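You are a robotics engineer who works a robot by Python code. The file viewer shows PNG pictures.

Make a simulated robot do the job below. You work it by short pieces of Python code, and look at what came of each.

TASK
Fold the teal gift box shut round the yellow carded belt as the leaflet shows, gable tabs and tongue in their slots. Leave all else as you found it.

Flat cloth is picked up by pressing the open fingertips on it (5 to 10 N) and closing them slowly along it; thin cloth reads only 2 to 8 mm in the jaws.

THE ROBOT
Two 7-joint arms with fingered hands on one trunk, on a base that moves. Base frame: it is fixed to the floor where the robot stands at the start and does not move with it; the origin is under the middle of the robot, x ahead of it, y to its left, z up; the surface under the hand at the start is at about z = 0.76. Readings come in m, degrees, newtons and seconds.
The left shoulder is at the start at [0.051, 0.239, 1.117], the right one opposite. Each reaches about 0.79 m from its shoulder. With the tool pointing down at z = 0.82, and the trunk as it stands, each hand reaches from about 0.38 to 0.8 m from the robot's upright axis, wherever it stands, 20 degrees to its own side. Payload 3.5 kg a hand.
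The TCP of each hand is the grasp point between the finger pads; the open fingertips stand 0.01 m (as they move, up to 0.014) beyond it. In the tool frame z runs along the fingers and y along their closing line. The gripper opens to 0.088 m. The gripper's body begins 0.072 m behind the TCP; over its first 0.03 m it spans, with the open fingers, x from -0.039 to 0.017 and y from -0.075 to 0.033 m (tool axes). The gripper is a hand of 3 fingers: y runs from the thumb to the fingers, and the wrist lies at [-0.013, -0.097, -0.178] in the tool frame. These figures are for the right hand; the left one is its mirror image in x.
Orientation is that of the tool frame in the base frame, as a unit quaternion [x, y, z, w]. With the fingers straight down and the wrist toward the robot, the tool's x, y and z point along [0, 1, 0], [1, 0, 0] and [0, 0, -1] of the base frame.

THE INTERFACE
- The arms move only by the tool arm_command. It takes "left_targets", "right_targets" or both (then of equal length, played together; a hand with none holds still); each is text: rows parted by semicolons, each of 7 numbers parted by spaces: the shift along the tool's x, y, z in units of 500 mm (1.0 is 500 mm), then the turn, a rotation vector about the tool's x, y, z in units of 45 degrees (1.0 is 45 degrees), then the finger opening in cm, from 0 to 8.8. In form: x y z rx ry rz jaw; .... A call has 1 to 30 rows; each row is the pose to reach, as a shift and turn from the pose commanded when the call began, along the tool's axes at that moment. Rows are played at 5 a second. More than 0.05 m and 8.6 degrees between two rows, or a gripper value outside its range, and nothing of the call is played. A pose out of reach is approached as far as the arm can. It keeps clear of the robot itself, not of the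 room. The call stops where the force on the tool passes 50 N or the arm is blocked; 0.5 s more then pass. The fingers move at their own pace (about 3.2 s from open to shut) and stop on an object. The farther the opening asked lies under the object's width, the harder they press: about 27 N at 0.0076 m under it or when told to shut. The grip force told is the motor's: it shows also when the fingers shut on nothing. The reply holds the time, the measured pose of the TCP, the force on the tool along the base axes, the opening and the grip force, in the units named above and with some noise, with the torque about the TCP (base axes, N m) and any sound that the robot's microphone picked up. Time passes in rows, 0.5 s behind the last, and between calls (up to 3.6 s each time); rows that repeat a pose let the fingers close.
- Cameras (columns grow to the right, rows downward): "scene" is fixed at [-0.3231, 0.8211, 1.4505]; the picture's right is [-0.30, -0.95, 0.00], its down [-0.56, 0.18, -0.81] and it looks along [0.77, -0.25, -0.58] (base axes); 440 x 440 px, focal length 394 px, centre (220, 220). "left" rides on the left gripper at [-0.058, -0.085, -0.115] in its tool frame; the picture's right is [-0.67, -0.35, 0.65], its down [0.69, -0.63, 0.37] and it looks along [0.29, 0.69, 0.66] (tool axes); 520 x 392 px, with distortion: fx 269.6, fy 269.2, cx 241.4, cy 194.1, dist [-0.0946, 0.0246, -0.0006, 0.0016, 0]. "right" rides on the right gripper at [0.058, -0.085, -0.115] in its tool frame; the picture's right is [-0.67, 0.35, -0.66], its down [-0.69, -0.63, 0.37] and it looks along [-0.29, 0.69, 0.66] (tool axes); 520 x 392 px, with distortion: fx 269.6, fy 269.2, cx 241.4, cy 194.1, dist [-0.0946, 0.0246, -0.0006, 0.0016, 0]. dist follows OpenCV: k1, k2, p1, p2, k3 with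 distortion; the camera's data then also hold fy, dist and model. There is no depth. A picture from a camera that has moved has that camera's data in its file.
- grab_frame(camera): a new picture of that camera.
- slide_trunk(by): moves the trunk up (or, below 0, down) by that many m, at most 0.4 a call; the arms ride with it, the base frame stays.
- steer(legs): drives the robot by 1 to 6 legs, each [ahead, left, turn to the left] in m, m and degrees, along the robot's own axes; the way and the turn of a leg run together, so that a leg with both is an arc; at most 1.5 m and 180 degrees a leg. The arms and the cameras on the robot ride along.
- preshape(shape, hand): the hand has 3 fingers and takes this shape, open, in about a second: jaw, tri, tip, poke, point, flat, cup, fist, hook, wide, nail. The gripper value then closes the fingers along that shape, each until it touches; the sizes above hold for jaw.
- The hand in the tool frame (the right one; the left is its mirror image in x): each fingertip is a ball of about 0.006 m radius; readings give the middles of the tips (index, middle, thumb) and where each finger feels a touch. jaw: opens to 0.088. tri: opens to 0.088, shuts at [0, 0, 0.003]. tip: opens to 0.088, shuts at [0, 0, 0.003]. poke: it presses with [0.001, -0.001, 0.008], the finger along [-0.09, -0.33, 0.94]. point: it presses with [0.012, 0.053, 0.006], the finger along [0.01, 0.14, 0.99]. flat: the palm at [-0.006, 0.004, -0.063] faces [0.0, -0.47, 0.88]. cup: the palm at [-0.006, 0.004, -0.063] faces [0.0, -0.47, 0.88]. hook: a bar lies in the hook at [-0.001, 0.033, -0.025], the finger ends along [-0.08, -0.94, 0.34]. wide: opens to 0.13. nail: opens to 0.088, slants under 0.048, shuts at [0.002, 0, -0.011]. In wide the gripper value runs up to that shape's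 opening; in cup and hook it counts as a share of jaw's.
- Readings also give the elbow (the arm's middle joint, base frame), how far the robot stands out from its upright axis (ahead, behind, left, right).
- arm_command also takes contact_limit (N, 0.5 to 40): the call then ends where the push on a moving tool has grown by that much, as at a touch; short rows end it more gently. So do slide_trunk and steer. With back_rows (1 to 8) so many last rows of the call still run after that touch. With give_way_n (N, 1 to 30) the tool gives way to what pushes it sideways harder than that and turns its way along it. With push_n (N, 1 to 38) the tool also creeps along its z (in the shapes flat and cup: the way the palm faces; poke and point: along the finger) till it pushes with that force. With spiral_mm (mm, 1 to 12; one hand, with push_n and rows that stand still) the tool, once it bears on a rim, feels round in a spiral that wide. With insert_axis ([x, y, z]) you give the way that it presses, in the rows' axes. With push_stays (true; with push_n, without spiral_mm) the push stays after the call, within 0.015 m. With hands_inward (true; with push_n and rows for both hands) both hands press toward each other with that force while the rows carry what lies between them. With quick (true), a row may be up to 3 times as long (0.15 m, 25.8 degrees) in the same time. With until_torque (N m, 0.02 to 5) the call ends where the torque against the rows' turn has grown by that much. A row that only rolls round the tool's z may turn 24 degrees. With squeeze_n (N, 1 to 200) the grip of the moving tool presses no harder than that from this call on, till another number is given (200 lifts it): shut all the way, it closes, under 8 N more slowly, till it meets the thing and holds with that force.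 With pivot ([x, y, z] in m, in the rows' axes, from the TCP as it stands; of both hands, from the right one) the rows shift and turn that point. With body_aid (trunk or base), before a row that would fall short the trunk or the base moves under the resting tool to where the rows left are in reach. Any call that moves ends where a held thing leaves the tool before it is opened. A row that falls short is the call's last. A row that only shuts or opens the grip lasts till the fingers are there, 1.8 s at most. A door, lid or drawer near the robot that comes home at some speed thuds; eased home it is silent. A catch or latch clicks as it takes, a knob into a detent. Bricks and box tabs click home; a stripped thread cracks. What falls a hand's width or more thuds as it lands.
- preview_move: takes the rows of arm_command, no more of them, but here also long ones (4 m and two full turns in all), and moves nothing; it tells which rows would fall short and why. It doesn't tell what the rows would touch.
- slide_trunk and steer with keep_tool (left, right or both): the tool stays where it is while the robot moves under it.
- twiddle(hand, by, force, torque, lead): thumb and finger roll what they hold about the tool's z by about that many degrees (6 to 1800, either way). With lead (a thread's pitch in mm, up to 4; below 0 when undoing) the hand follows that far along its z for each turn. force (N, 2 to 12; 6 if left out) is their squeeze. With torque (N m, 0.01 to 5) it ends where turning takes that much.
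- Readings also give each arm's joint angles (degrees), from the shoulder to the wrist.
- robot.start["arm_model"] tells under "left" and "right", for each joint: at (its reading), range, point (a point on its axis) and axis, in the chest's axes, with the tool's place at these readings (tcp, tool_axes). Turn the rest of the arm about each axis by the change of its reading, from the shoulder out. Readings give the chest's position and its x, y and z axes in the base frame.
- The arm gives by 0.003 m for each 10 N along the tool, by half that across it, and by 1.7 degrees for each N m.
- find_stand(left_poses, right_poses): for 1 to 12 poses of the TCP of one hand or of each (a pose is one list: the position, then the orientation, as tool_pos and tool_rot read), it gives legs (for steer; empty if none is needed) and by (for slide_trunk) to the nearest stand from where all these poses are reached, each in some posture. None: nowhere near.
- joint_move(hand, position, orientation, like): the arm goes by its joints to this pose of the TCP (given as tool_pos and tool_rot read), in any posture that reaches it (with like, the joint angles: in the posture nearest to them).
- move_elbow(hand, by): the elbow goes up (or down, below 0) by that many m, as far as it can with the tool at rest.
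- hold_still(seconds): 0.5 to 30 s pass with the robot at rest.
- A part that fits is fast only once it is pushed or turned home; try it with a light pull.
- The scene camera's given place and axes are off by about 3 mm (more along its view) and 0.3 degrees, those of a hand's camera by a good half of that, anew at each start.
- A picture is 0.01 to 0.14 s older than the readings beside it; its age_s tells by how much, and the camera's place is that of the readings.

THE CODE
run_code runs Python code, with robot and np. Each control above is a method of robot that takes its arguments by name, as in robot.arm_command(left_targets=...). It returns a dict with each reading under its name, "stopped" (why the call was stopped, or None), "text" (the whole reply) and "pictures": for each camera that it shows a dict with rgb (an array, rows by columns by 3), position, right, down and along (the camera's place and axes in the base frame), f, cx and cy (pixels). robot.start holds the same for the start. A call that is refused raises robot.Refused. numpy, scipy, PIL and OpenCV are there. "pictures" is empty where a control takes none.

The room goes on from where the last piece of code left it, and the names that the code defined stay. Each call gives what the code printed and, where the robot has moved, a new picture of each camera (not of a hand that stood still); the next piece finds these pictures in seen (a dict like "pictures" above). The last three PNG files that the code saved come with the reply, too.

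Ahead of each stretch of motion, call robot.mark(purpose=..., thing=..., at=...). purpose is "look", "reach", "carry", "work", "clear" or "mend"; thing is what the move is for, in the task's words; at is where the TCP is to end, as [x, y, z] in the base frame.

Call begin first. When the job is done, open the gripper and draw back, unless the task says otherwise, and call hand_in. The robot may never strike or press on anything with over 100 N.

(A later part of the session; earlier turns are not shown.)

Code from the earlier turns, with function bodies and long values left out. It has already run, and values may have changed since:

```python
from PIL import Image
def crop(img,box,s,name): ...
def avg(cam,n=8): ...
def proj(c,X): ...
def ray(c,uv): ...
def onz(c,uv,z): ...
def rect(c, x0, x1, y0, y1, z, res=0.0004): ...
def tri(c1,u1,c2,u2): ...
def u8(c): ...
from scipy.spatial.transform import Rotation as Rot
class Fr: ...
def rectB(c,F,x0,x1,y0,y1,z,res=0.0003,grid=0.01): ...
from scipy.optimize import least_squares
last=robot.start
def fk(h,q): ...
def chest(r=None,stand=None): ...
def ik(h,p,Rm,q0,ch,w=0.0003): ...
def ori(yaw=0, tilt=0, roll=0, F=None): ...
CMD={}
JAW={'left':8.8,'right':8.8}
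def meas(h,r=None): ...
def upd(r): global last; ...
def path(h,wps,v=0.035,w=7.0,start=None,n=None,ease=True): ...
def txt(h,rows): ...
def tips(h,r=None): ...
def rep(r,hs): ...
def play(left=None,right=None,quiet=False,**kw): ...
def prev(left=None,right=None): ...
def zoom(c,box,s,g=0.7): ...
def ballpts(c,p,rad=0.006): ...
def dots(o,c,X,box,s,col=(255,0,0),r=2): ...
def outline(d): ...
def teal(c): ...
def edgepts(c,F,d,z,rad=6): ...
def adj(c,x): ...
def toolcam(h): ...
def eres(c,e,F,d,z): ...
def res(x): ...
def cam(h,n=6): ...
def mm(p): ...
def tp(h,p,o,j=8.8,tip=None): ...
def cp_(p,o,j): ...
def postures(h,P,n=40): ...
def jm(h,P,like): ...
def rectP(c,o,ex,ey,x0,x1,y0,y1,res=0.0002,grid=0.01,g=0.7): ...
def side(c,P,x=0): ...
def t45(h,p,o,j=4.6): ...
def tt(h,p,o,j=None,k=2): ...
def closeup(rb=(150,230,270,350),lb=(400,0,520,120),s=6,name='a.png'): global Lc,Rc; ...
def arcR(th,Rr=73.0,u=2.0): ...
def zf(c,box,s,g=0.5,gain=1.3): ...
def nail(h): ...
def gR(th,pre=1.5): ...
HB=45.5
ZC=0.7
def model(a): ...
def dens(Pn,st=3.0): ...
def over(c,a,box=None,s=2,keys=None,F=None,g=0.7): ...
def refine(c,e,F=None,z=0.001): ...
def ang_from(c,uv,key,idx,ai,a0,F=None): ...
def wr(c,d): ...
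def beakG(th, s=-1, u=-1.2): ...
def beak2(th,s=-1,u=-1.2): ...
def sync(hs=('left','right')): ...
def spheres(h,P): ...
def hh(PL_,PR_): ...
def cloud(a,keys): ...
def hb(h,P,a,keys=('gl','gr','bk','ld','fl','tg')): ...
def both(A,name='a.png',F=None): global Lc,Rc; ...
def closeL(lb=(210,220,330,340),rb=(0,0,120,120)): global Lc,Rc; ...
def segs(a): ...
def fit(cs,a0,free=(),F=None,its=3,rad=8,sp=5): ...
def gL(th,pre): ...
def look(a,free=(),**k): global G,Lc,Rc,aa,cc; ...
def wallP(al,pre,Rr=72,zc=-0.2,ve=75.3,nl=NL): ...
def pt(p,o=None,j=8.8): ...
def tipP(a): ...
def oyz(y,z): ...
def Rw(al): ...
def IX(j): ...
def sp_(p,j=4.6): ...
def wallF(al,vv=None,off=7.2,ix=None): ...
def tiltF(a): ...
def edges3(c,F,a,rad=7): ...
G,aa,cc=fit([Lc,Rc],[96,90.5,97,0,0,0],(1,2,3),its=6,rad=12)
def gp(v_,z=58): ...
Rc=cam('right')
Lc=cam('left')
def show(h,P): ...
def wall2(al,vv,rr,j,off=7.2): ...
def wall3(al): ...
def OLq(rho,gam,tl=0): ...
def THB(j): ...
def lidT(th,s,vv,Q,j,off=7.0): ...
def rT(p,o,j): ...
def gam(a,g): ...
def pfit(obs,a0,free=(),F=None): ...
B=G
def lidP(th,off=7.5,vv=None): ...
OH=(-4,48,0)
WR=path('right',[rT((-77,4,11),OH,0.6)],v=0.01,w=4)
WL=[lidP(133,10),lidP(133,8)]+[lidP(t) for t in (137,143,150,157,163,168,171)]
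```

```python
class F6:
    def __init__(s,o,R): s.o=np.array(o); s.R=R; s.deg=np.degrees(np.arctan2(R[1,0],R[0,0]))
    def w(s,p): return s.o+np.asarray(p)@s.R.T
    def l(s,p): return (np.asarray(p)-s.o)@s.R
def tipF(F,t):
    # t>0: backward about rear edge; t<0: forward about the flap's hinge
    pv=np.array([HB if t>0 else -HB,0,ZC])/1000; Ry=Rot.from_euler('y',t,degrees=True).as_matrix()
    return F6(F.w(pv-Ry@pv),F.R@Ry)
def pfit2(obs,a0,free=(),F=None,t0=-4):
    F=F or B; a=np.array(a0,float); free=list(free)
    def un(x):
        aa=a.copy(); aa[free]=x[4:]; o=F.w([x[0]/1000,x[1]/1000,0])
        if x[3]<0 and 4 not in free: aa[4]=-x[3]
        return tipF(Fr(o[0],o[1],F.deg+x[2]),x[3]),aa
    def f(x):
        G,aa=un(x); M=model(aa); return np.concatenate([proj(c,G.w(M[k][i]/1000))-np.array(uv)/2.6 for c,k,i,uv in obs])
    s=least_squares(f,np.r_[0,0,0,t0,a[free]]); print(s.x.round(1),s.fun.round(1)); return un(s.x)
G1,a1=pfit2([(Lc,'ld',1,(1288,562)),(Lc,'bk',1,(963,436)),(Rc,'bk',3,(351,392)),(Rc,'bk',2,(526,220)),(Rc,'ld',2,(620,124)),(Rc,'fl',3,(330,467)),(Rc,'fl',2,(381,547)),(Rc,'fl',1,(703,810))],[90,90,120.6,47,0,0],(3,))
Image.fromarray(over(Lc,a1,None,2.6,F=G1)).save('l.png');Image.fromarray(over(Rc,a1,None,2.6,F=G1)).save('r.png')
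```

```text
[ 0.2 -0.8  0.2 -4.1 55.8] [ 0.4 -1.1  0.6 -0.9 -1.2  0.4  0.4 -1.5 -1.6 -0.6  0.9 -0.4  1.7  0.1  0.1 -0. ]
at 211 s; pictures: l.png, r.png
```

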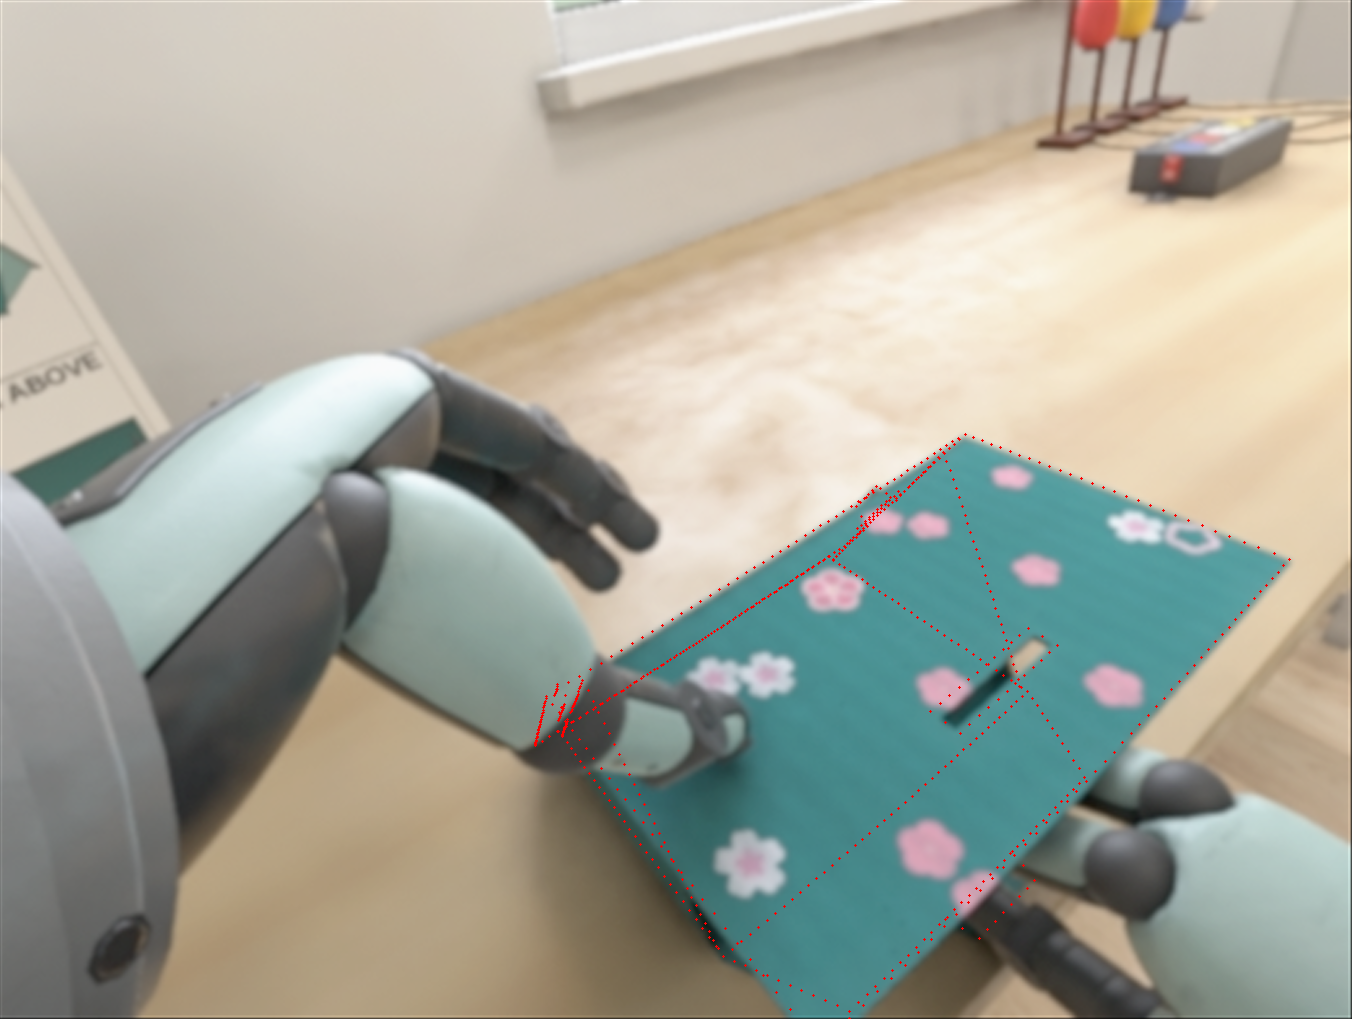

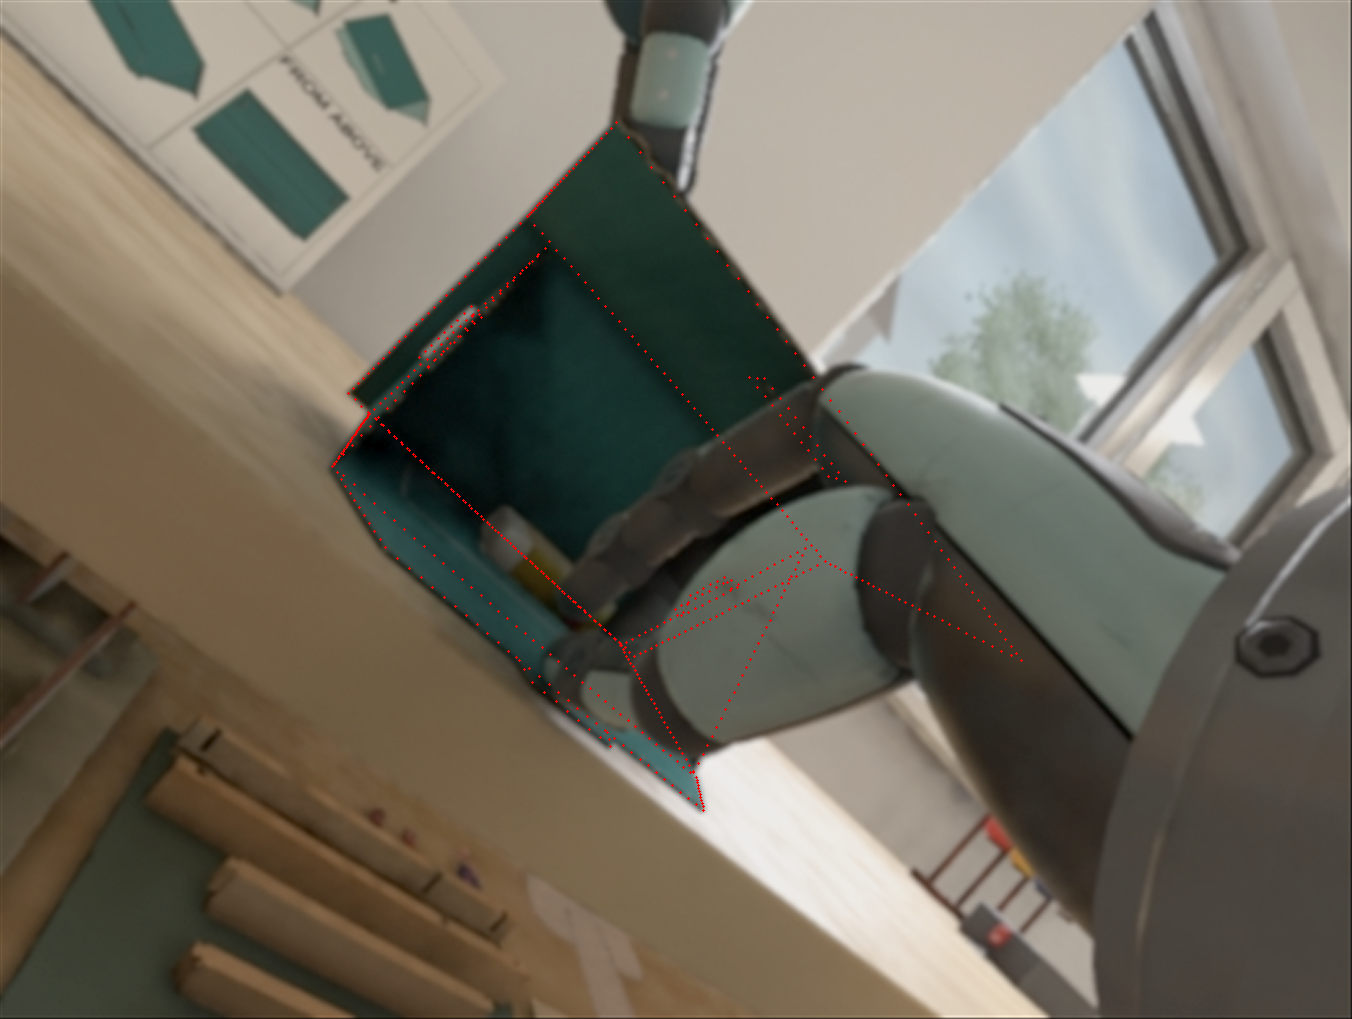

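```python
def lidP(th,off=8.0,vv=54,j=None):
    return lidT(th,np.interp(th,[175,240],[38,34]),vv,OLq(35,15),(4.0+0.2*np.clip((th-170)/40,0,1)) if j is None else j,off)
WL=path('left',[lidP(175,8.3)],n=3,ease=False)
RA=rT((-77,4,10.5),OH,0.6); RC=rT((-120,0,13),(-2,44,0),1.6)
WR=[rT((-77,4,3.0),OH,0.6)]+path('right',[RA],n=3,ease=False)+path('right',[rT((-90,3,12),OH,0.6),RC],start=RA,v=0.012)
WL=WL+[WL[-1]]*4+[lidP(t) for t in (177,181,186,191,194)]
for i,t in enumerate([177]*7+[177,181,186,191,194]):
    P=WR[min(i,len(WR)-1)]; print(round(t),(B.l(P[0])*1000).round(0),hb('right',P,[90,90,120.3,t+1-120.3,0,0],keys=('ld',)),hb('left',WL[i],[90,90,120.3,t+1-120.3,0,0],keys=('bk',)))
robot.mark(purpose='work',thing='lid of the teal gift box',at=WL[-1][0].tolist())
r=play(left=WL,right=WR)
look([90,90,121,74,0,0],free=(3,),rad=12,its=4)
```

```text
177 [-73.   4.  11.] {'ld': (6, 22), 'tab': (-3, 0)} {'bk': (14, 30), 'tab': (86, 0)}
177 [-73.   4.  14.] {'ld': (4, 22), 'tab': (-1, 0)} {'bk': (14, 30), 'tab': (85, 0)}
177 [-73.   4.  16.] {'ld': (3, 22), 'tab': (2, 0)} {'bk': (14, 30), 'tab': (84, 0)}
177 [-73.   4.  19.] {'ld': (1, 22), 'tab': (4, 0)} {'bk': (14, 30), 'tab': (84, 0)}
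177 [-77.   3.  19.] {'ld': (3, 21), 'tab': (5, 0)} {'bk': (14, 30), 'tab': (84, 0)}
177 [-86.   3.  20.] {'ld': (9, 21), 'tab': (6, 0)} {'bk': (14, 30), 'tab': (84, 0)}
177 [-94.   2.  22.] {'ld': (11, 20), 'tab': (6, 0)} {'bk': (14, 30), 'tab': (84, 0)}
177 [-102.    1.   23.] {'ld': (14, 18), 'tab': (6, 0)} {'bk': (13, 30), 'tab': (82, 0)}
181 [-109.    0.   24.] {'ld': (13, 18), 'tab': (7, 0)} {'bk': (12, 30), 'tab': (80, 0)}
186 [-112.   -0.   25.] {'ld': (13, 17), 'tab': (7, 0)} {'bk': (10, 30), 'tab': (76, 0)}
191 [-112.   -0.   25.] {'ld': (13, 16), 'tab': (7, 0)} {'bk': (9, 30), 'tab': (73, 0)}
194 [-112.   -0.   25.] {'ld': (13, 16), 'tab': (7, 0)} {'bk': (8, 30), 'tab': (71, 0)}
t 213.8 stopped: None
  left tcp [-12.2  48.9  82.5] F [-0.2 -0.3  2.4] w 0.0408 g 0.0 tips [[11.9, 37.7, 86.5], [14.9, 48.9, 77.3], [-38.5, 53.0, 75.3]]
  right tcp [-110.    -0.2   24.1] F [-1.5  0.7  0. ] w 0.0162 g 0.0 tips [[-97.8, 4.7, 31.4], [-97.9, -10.1, 32.4], [-118.9, 0.2, 12.9]]
   > left_touch: [-, -, [0.0048, -0.0304, 0.0102]]
   > left joints allow a turn about the tool's z of: [40.0, -60.0]
   > right joints allow a turn about the tool's z of: [40.0, -140.0]
shift [-3.51 -1.36 -0.03] angles [ 90.  90. 121.  75.   0.   0.] n [162, 86] cam [-0.3  -0.42  0.67 -0.14  0.25 -0.17 -0.44  0.51 -0.82  0.02 -0.02 -0.01] rms 0.68
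at 214 s; pictures: scene, right, left, l.png, r.png
```

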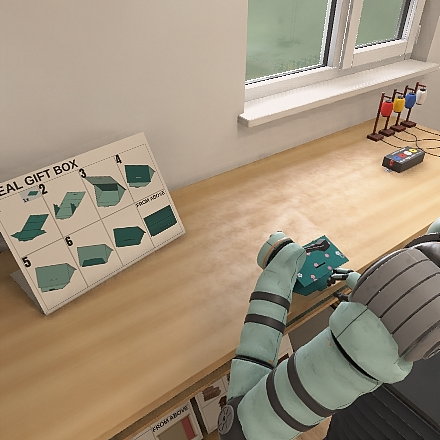

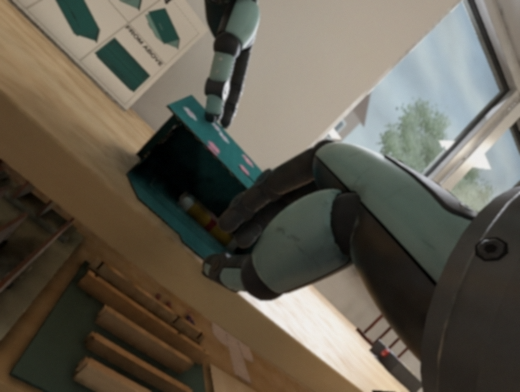

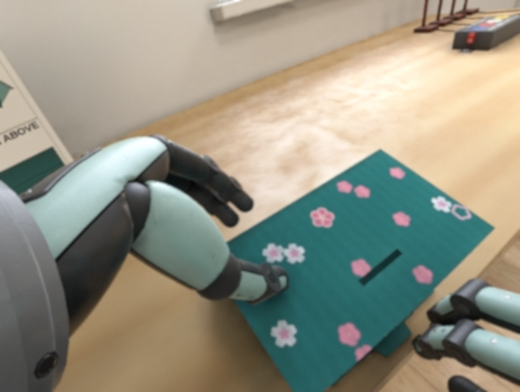

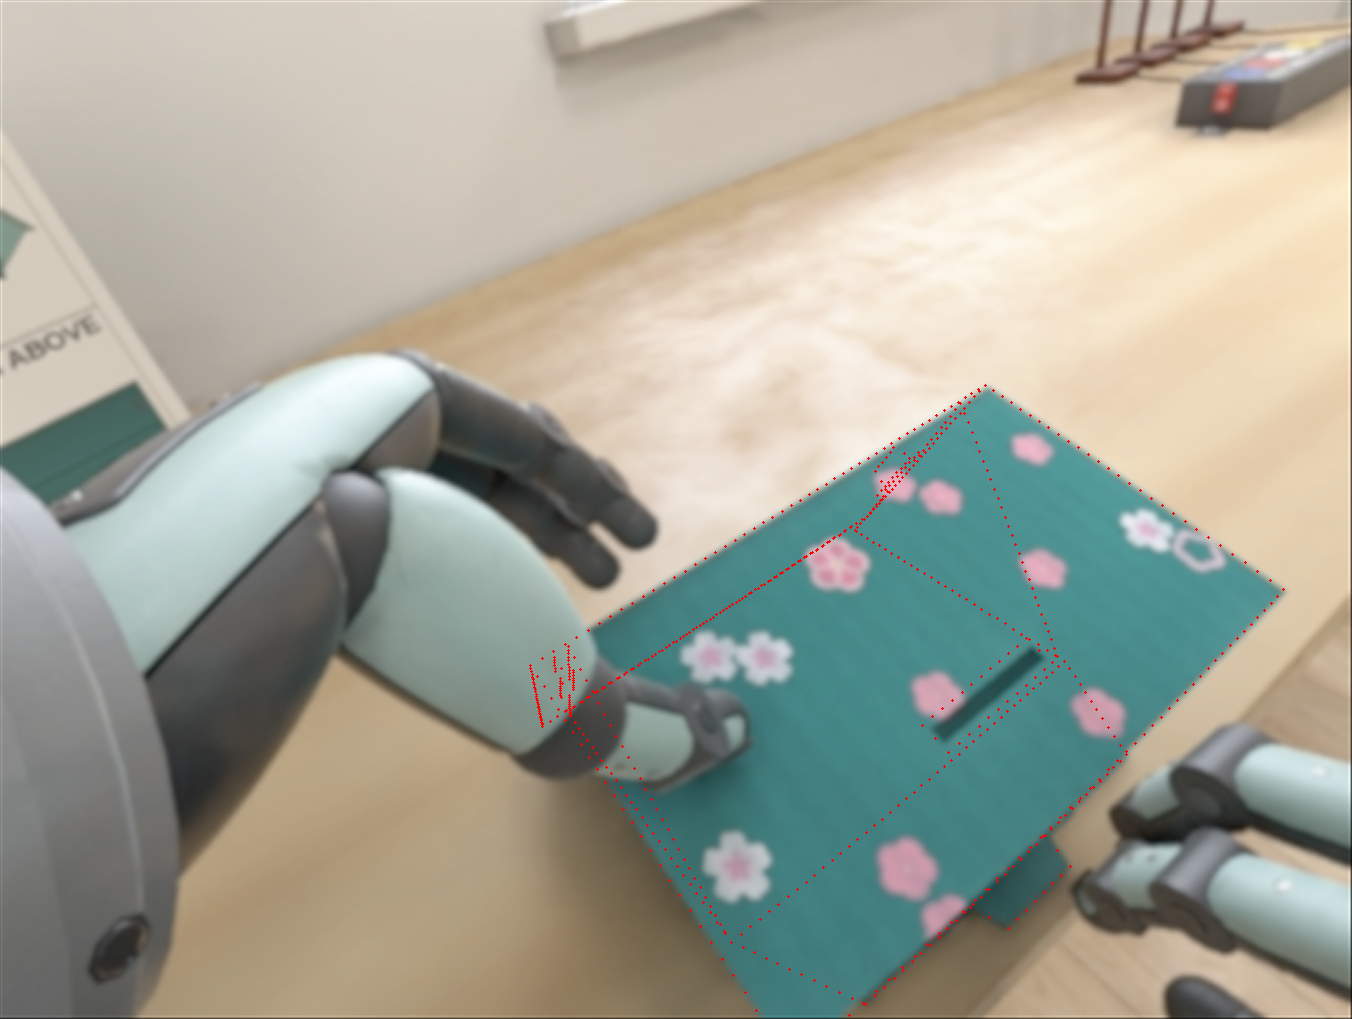

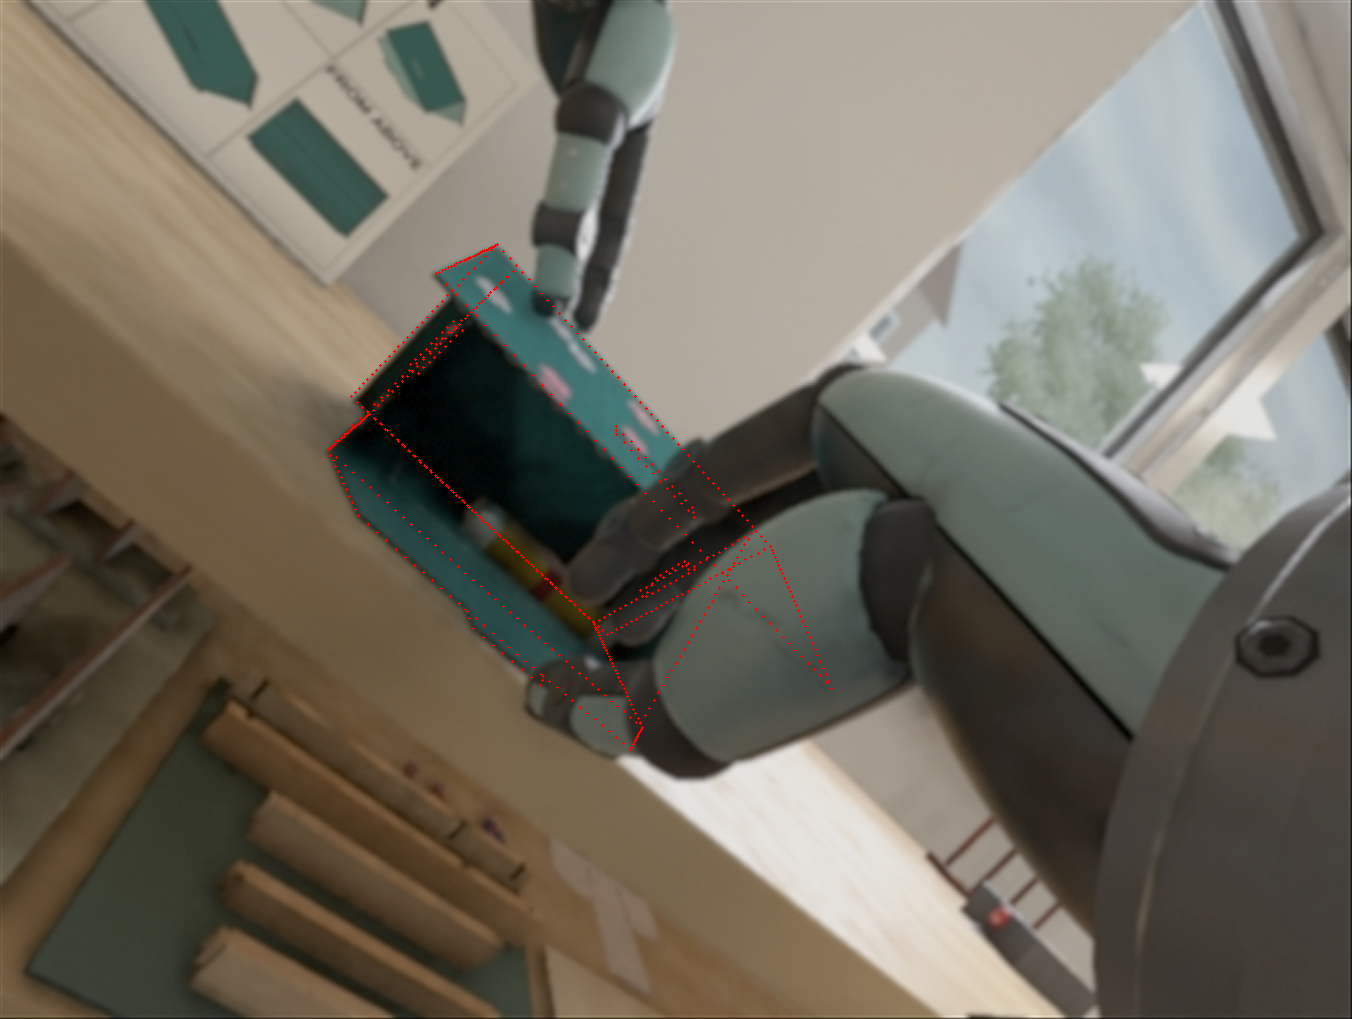

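```python
B=G
RID=np.array([HB+90*np.cos(np.radians(120.8)),0,ZC+90*np.sin(np.radians(120.8))])
NB=np.array([np.sin(np.radians(120.8)),0,-np.cos(np.radians(120.8))])
print(last['left_fingertips'],(B.l(CMD['left'][0]+CMD['left'][1]@THB(JAW['left']))*1000).round(1))
def lidP(th,s,j,off=7.6,vv=55): return lidT(th,s,vv,OLq(35,np.interp(th,[196,230],[15,17])),j,off)
for th,s,j in [(199,34.5,3.8),(202,34,3.5),(206,33.5,3.3),(212,33,3.3),(218,32.5,3.3),(224,32,3.3),(230,32,3.3),(235,32,3.3),(239,32,3.3)]:
    P=lidP(th,s,j); L=B.l(spheres('left',P)[0][[0,12,30]])*1000; print(th,L.round(1).tolist(),((L[1:]-RID)@NB-6.75).round(1))
```

```text
[[-0.0049, 0.0262, 0.0032], [0.0098, 0.0254, 0.0043], [0.0005, -0.0273, 0.0036]] [-34.1  55.3  77.3]
199 [[-35.7, 55.3, 74.4], [11.3, 40.0, 83.8], [14.9, 51.1, 76.1]] [6.4 5.6]
202 [[-35.0, 55.3, 72.7], [9.0, 40.6, 81.8], [12.8, 51.6, 74.1]] [3.5 2.7]
206 [[-34.0, 55.3, 70.6], [8.0, 40.9, 79.4], [11.7, 51.9, 71.7]] [1.3 0.6]
212 [[-32.6, 55.3, 67.4], [9.3, 40.7, 76.4], [13.1, 51.7, 68.7]] [0.9 0.3]
218 [[-30.9, 55.3, 64.4], [10.9, 40.4, 73.6], [14.8, 51.4, 65.9]] [0.9 0.3]
224 [[-28.9, 55.3, 61.7], [12.8, 40.2, 71.0], [16.8, 51.2, 63.3]] [1.1 0.7]
230 [[-27.0, 55.3, 58.8], [14.6, 40.0, 68.3], [18.7, 51.0, 60.6]] [1.3 0.9]
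235 [[-25.2, 55.3, 56.6], [16.4, 40.0, 66.0], [20.5, 51.0, 58.4]] [1.7 1.3]
239 [[-23.6, 55.3, 54.9], [18.0, 40.0, 64.4], [22.1, 51.0, 56.7]] [2.2 1.8]
at 214 s; pictures: none, as the robot has not moved
```

```python
WL=[lidP(th,s,j,8.2) for th,s,j in [(198,34,3.8),(201,34,3.5),(205,33.5,3.35),(211,33,3.35),(217,32.5,3.35),(223,32,3.35),(229,32,3.35),(234,32,3.35),(237,32,3.35),(239,32,3.35)]]
robot.mark(purpose='work',thing='lid of the teal gift box',at=WL[-1][0].tolist())
r=play(left=WL,squeeze_n=6)
look([90,90,121,115,0,0],free=(3,),rad=12,its=4)
print((G.l(tips('left'))*1000).round(1))
```

```text
t 216.3 stopped: None
  left tcp [-1.9 48.8 60.4] F [0.9 0.1 4.1] w 0.0321 g 1.5 tips [[16.5, 37.8, 64.1], [22.1, 48.3, 56.9], [-21.7, 51.0, 56.8]]
   > left_touch: [[-0.0048, 0.0171, 0.0052], [0.0097, 0.0182, 0.0044], [0.0022, -0.0162, 0.0052]]
   > left joints allow a turn about the tool's z of: [30.0, -60.0]
shift [ 7.22 -2.73  1.14] angles [ 90.   90.  121.  111.9   0.    0. ] n [134, 118] cam [ 0.9   1.    9.39 -0.18 -0.09 -1.22 -0.43 -0.33 -0.52 -0.05  1.   -1.46] rms 1.32
[[ 10.1  40.4  64.1]
 [ 15.9  50.8  56.9]
 [-27.8  54.3  56.8]]
at 216 s; pictures: scene, left, l.png, r.png
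```

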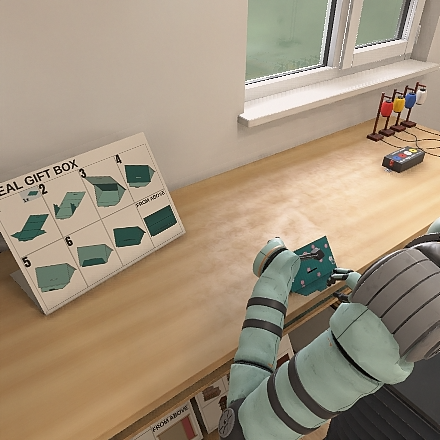

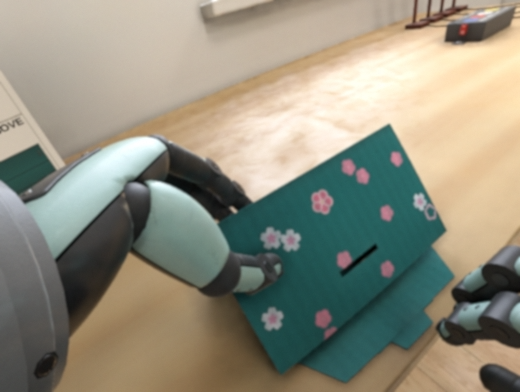

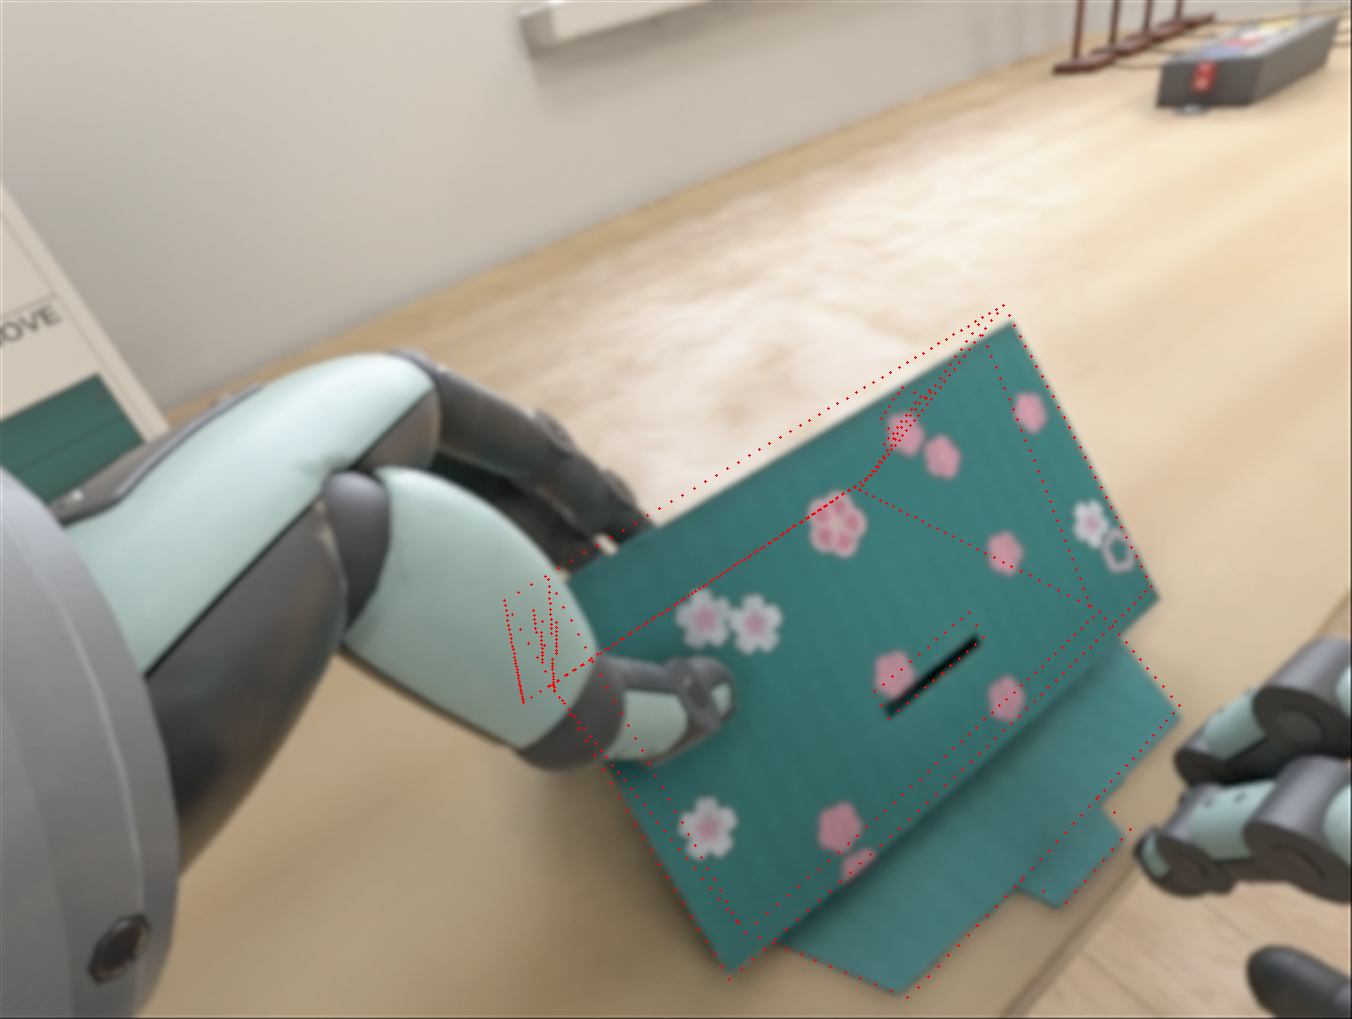

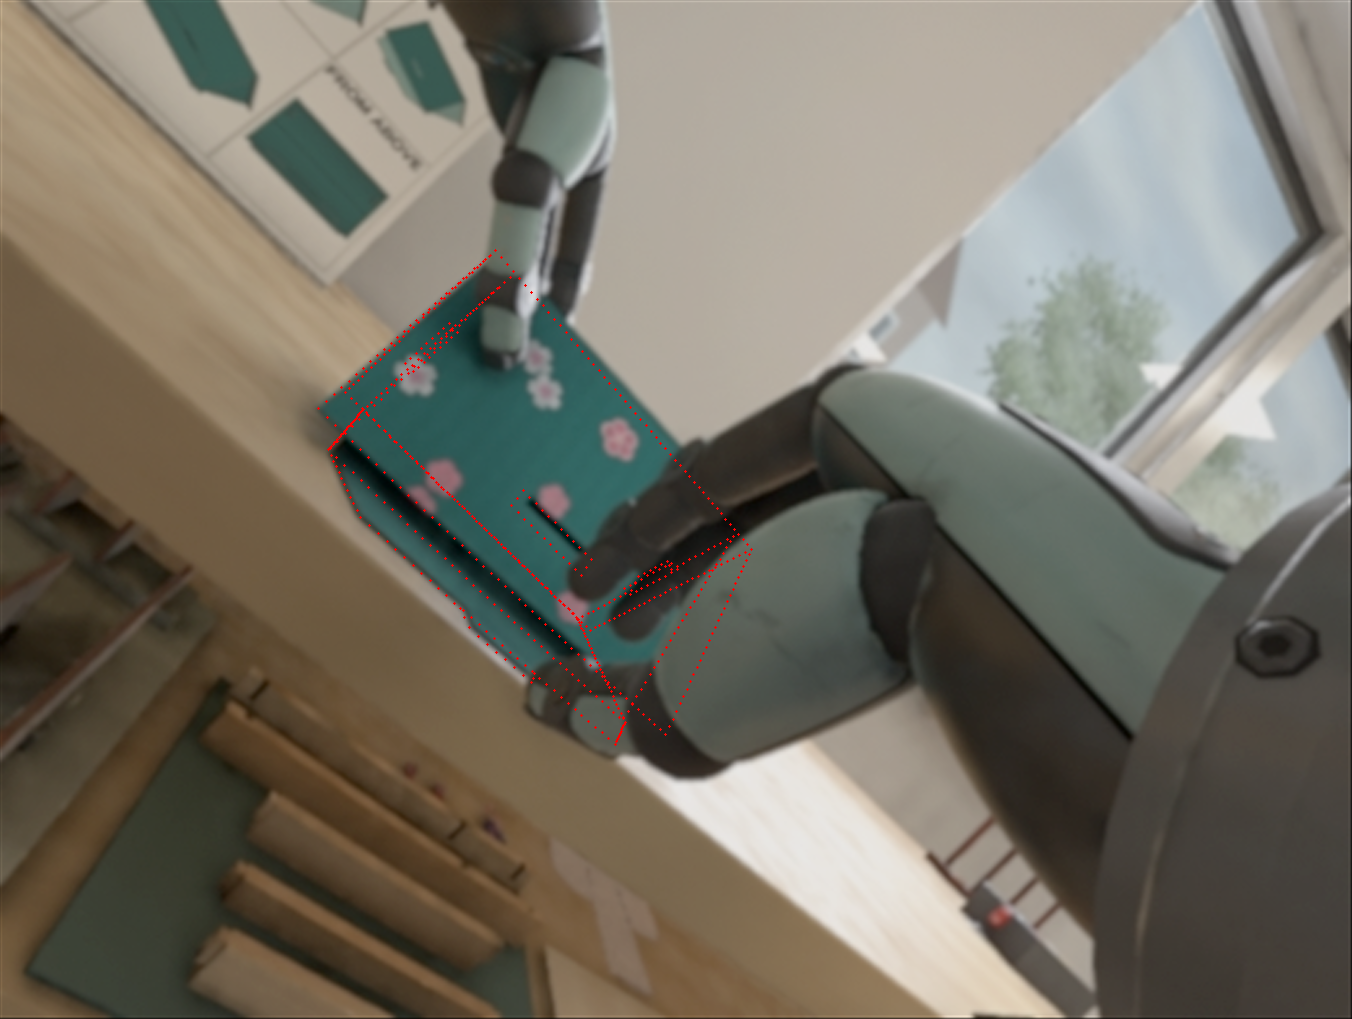

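```python
obs=[(Lc,'ld',1,(1159,597)),(Lc,'bk',1,(1011,321)),(Lc,'ld',2,(728,973)),(Lc,'fl',2,(898,994)),(Lc,'fl',1,(1180,716)),(Lc,'tg',1,(1123,838)),(Lc,'tg',2,(1058,908)),(Lc,'tg',3,(1017,888)),(Lc,'tg',0,(1100,803)),(Rc,'ld',2,(317,408)),(Rc,'fl',3,(335,452)),(Rc,'fl',2,(360,515))]
G0,a0=pfit(obs,[90,90,120.6,115,0,0],(2,3,))
G1,a1=pfit2(obs,[90,90,120.6,115,0,0],(3,),t0=1)
look(a0,free=(2,3),F=G0,rad=5)
print((G.l(tips('left'))*1000).round(1))
```

```text
[  1.8  -2.3  -1.7 121.  111.7] [-0.1  0.3  0.3 -0.3  0.8 -0.6  0.9 -0.1  0.3  0.5  0.8  0.   0.3 -0.3 -0.5 -1.5 -1.6  0.6  0.3  0.  -2.  -0.3 -1.2 -0.1]
[  1.7  -2.2  -1.7  -0.2 111.9] [-0.1 -0.3 -0.  -0.9  0.5 -1.   1.   0.1  0.4  0.6  1.   0.2  0.4 -0.2 -0.4 -1.3 -1.5  0.7  0.8 -0.6 -2.1 -0.3 -1.3 -0.1]
shift [0.83 0.7  0.51] angles [ 90.   90.  121.1 111.6   0.    0. ] n [137, 94] cam [ 0.63  0.47  1.69 -0.   -0.15 -0.06 -0.15 -0.43 -0.4  -0.03  0.12 -0.04] rms 0.68
[[ 13.1  39.8  64.1]
 [ 18.5  50.3  56.9]
 [-25.4  52.1  56.8]]
at 216 s; pictures: l.png, r.png
```

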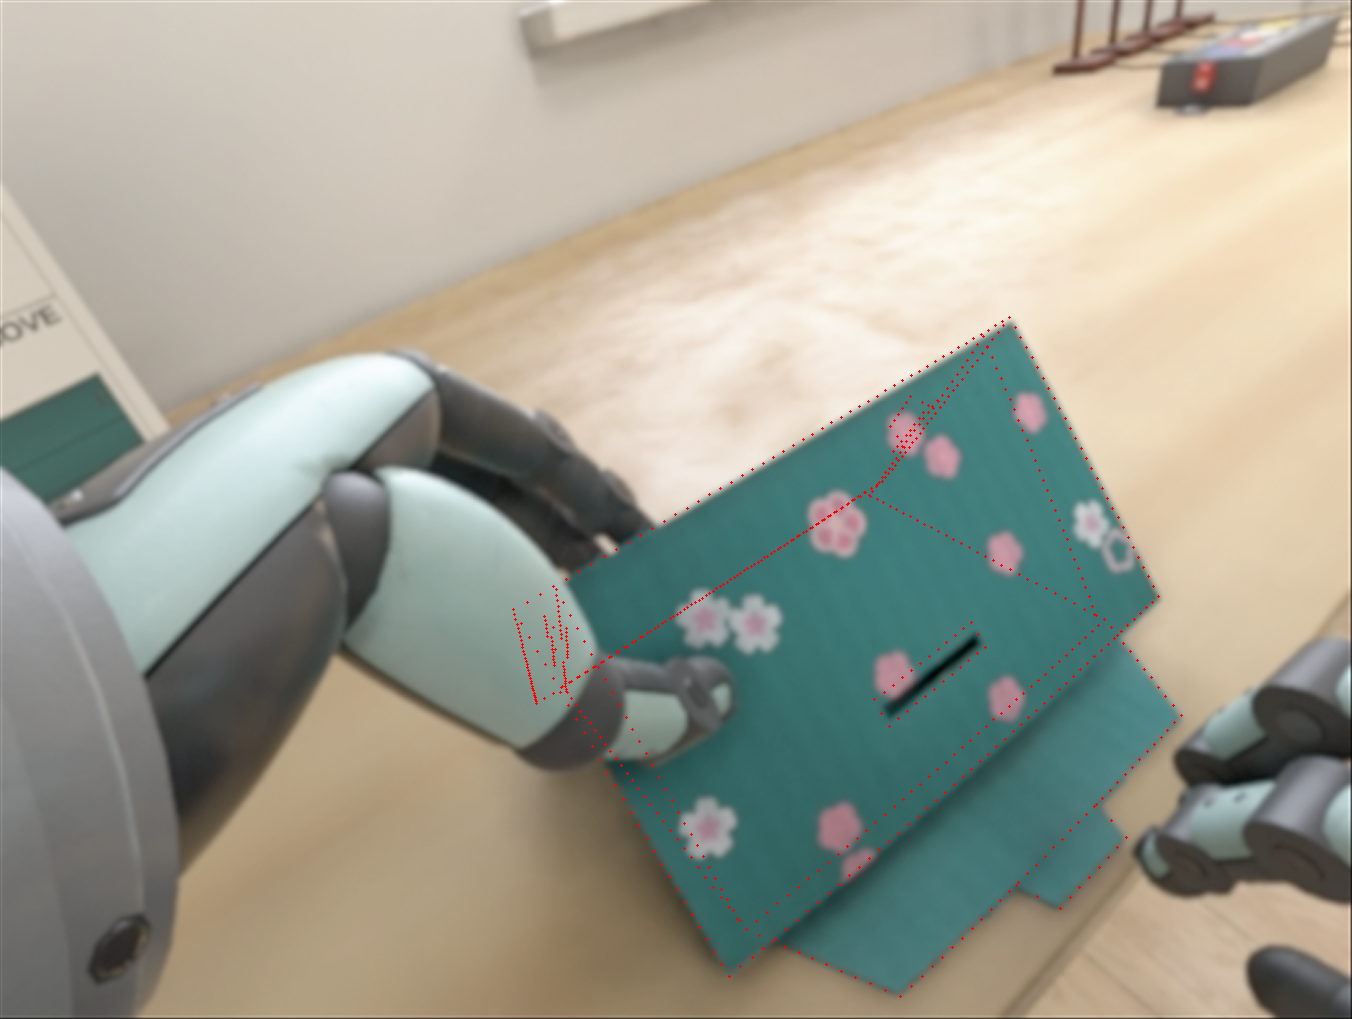

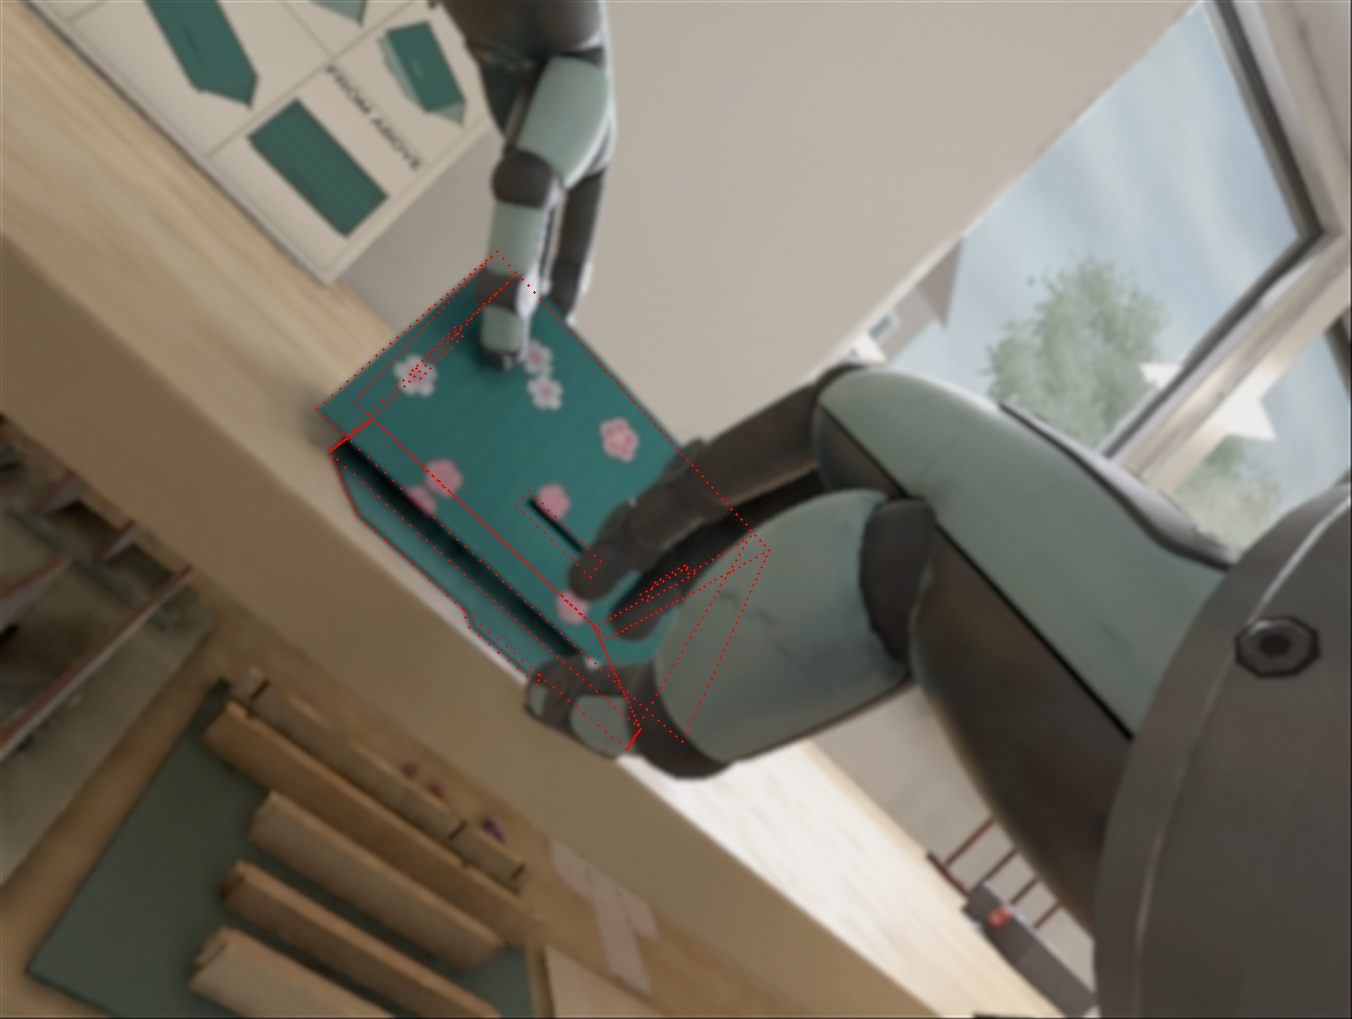

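```python
p,Q=CMD['left']; p=p+B.R@np.array([2.5,0,0])/1000
robot.mark(purpose='work',thing='lid of the teal gift box',at=p.tolist())
r=play(left=[(p,Q,2.0)]*3,squeeze_n=7)
look([90,90,121,118.5,0,0],free=(2,3),F=G,rad=6)
print((G.l(tips('left'))*1000).round(1))
```

```text
t 217.2 stopped: None
  left tcp [-0.4 49.3 59.8] F [ 0.6 -0.3  2.2] w 0.0274 g 4.9 tips [[16.6, 39.0, 63.5], [20.5, 50.7, 55.7], [-19.0, 52.0, 55.7]]
   > left_mean force: [0.34, -0.29, 1.88]
   > left_touch: [[-0.0046, 0.0135, 0.0052], [0.009, 0.0153, 0.0045], [0.0013, -0.0133, 0.0036]]
   > right_mean force: [-0.13, -0.34, -0.26]
   > left joints allow a turn about the tool's z of: [30.0, -60.0]
shift [1.07 0.11 1.35] angles [ 90.   90.  120.4 119.3   0.    0. ] n [137, 121] cam [ 1.2   0.11  4.48 -0.02 -0.49 -0.98 -0.84 -0.44 -0.73 -0.08  0.55 -0.2 ] rms 0.99
[[ 13.1  40.5  63.5]
 [ 17.   52.2  55.7]
 [-22.5  53.6  55.7]]
at 217 s; pictures: scene, left, l.png, r.png
```

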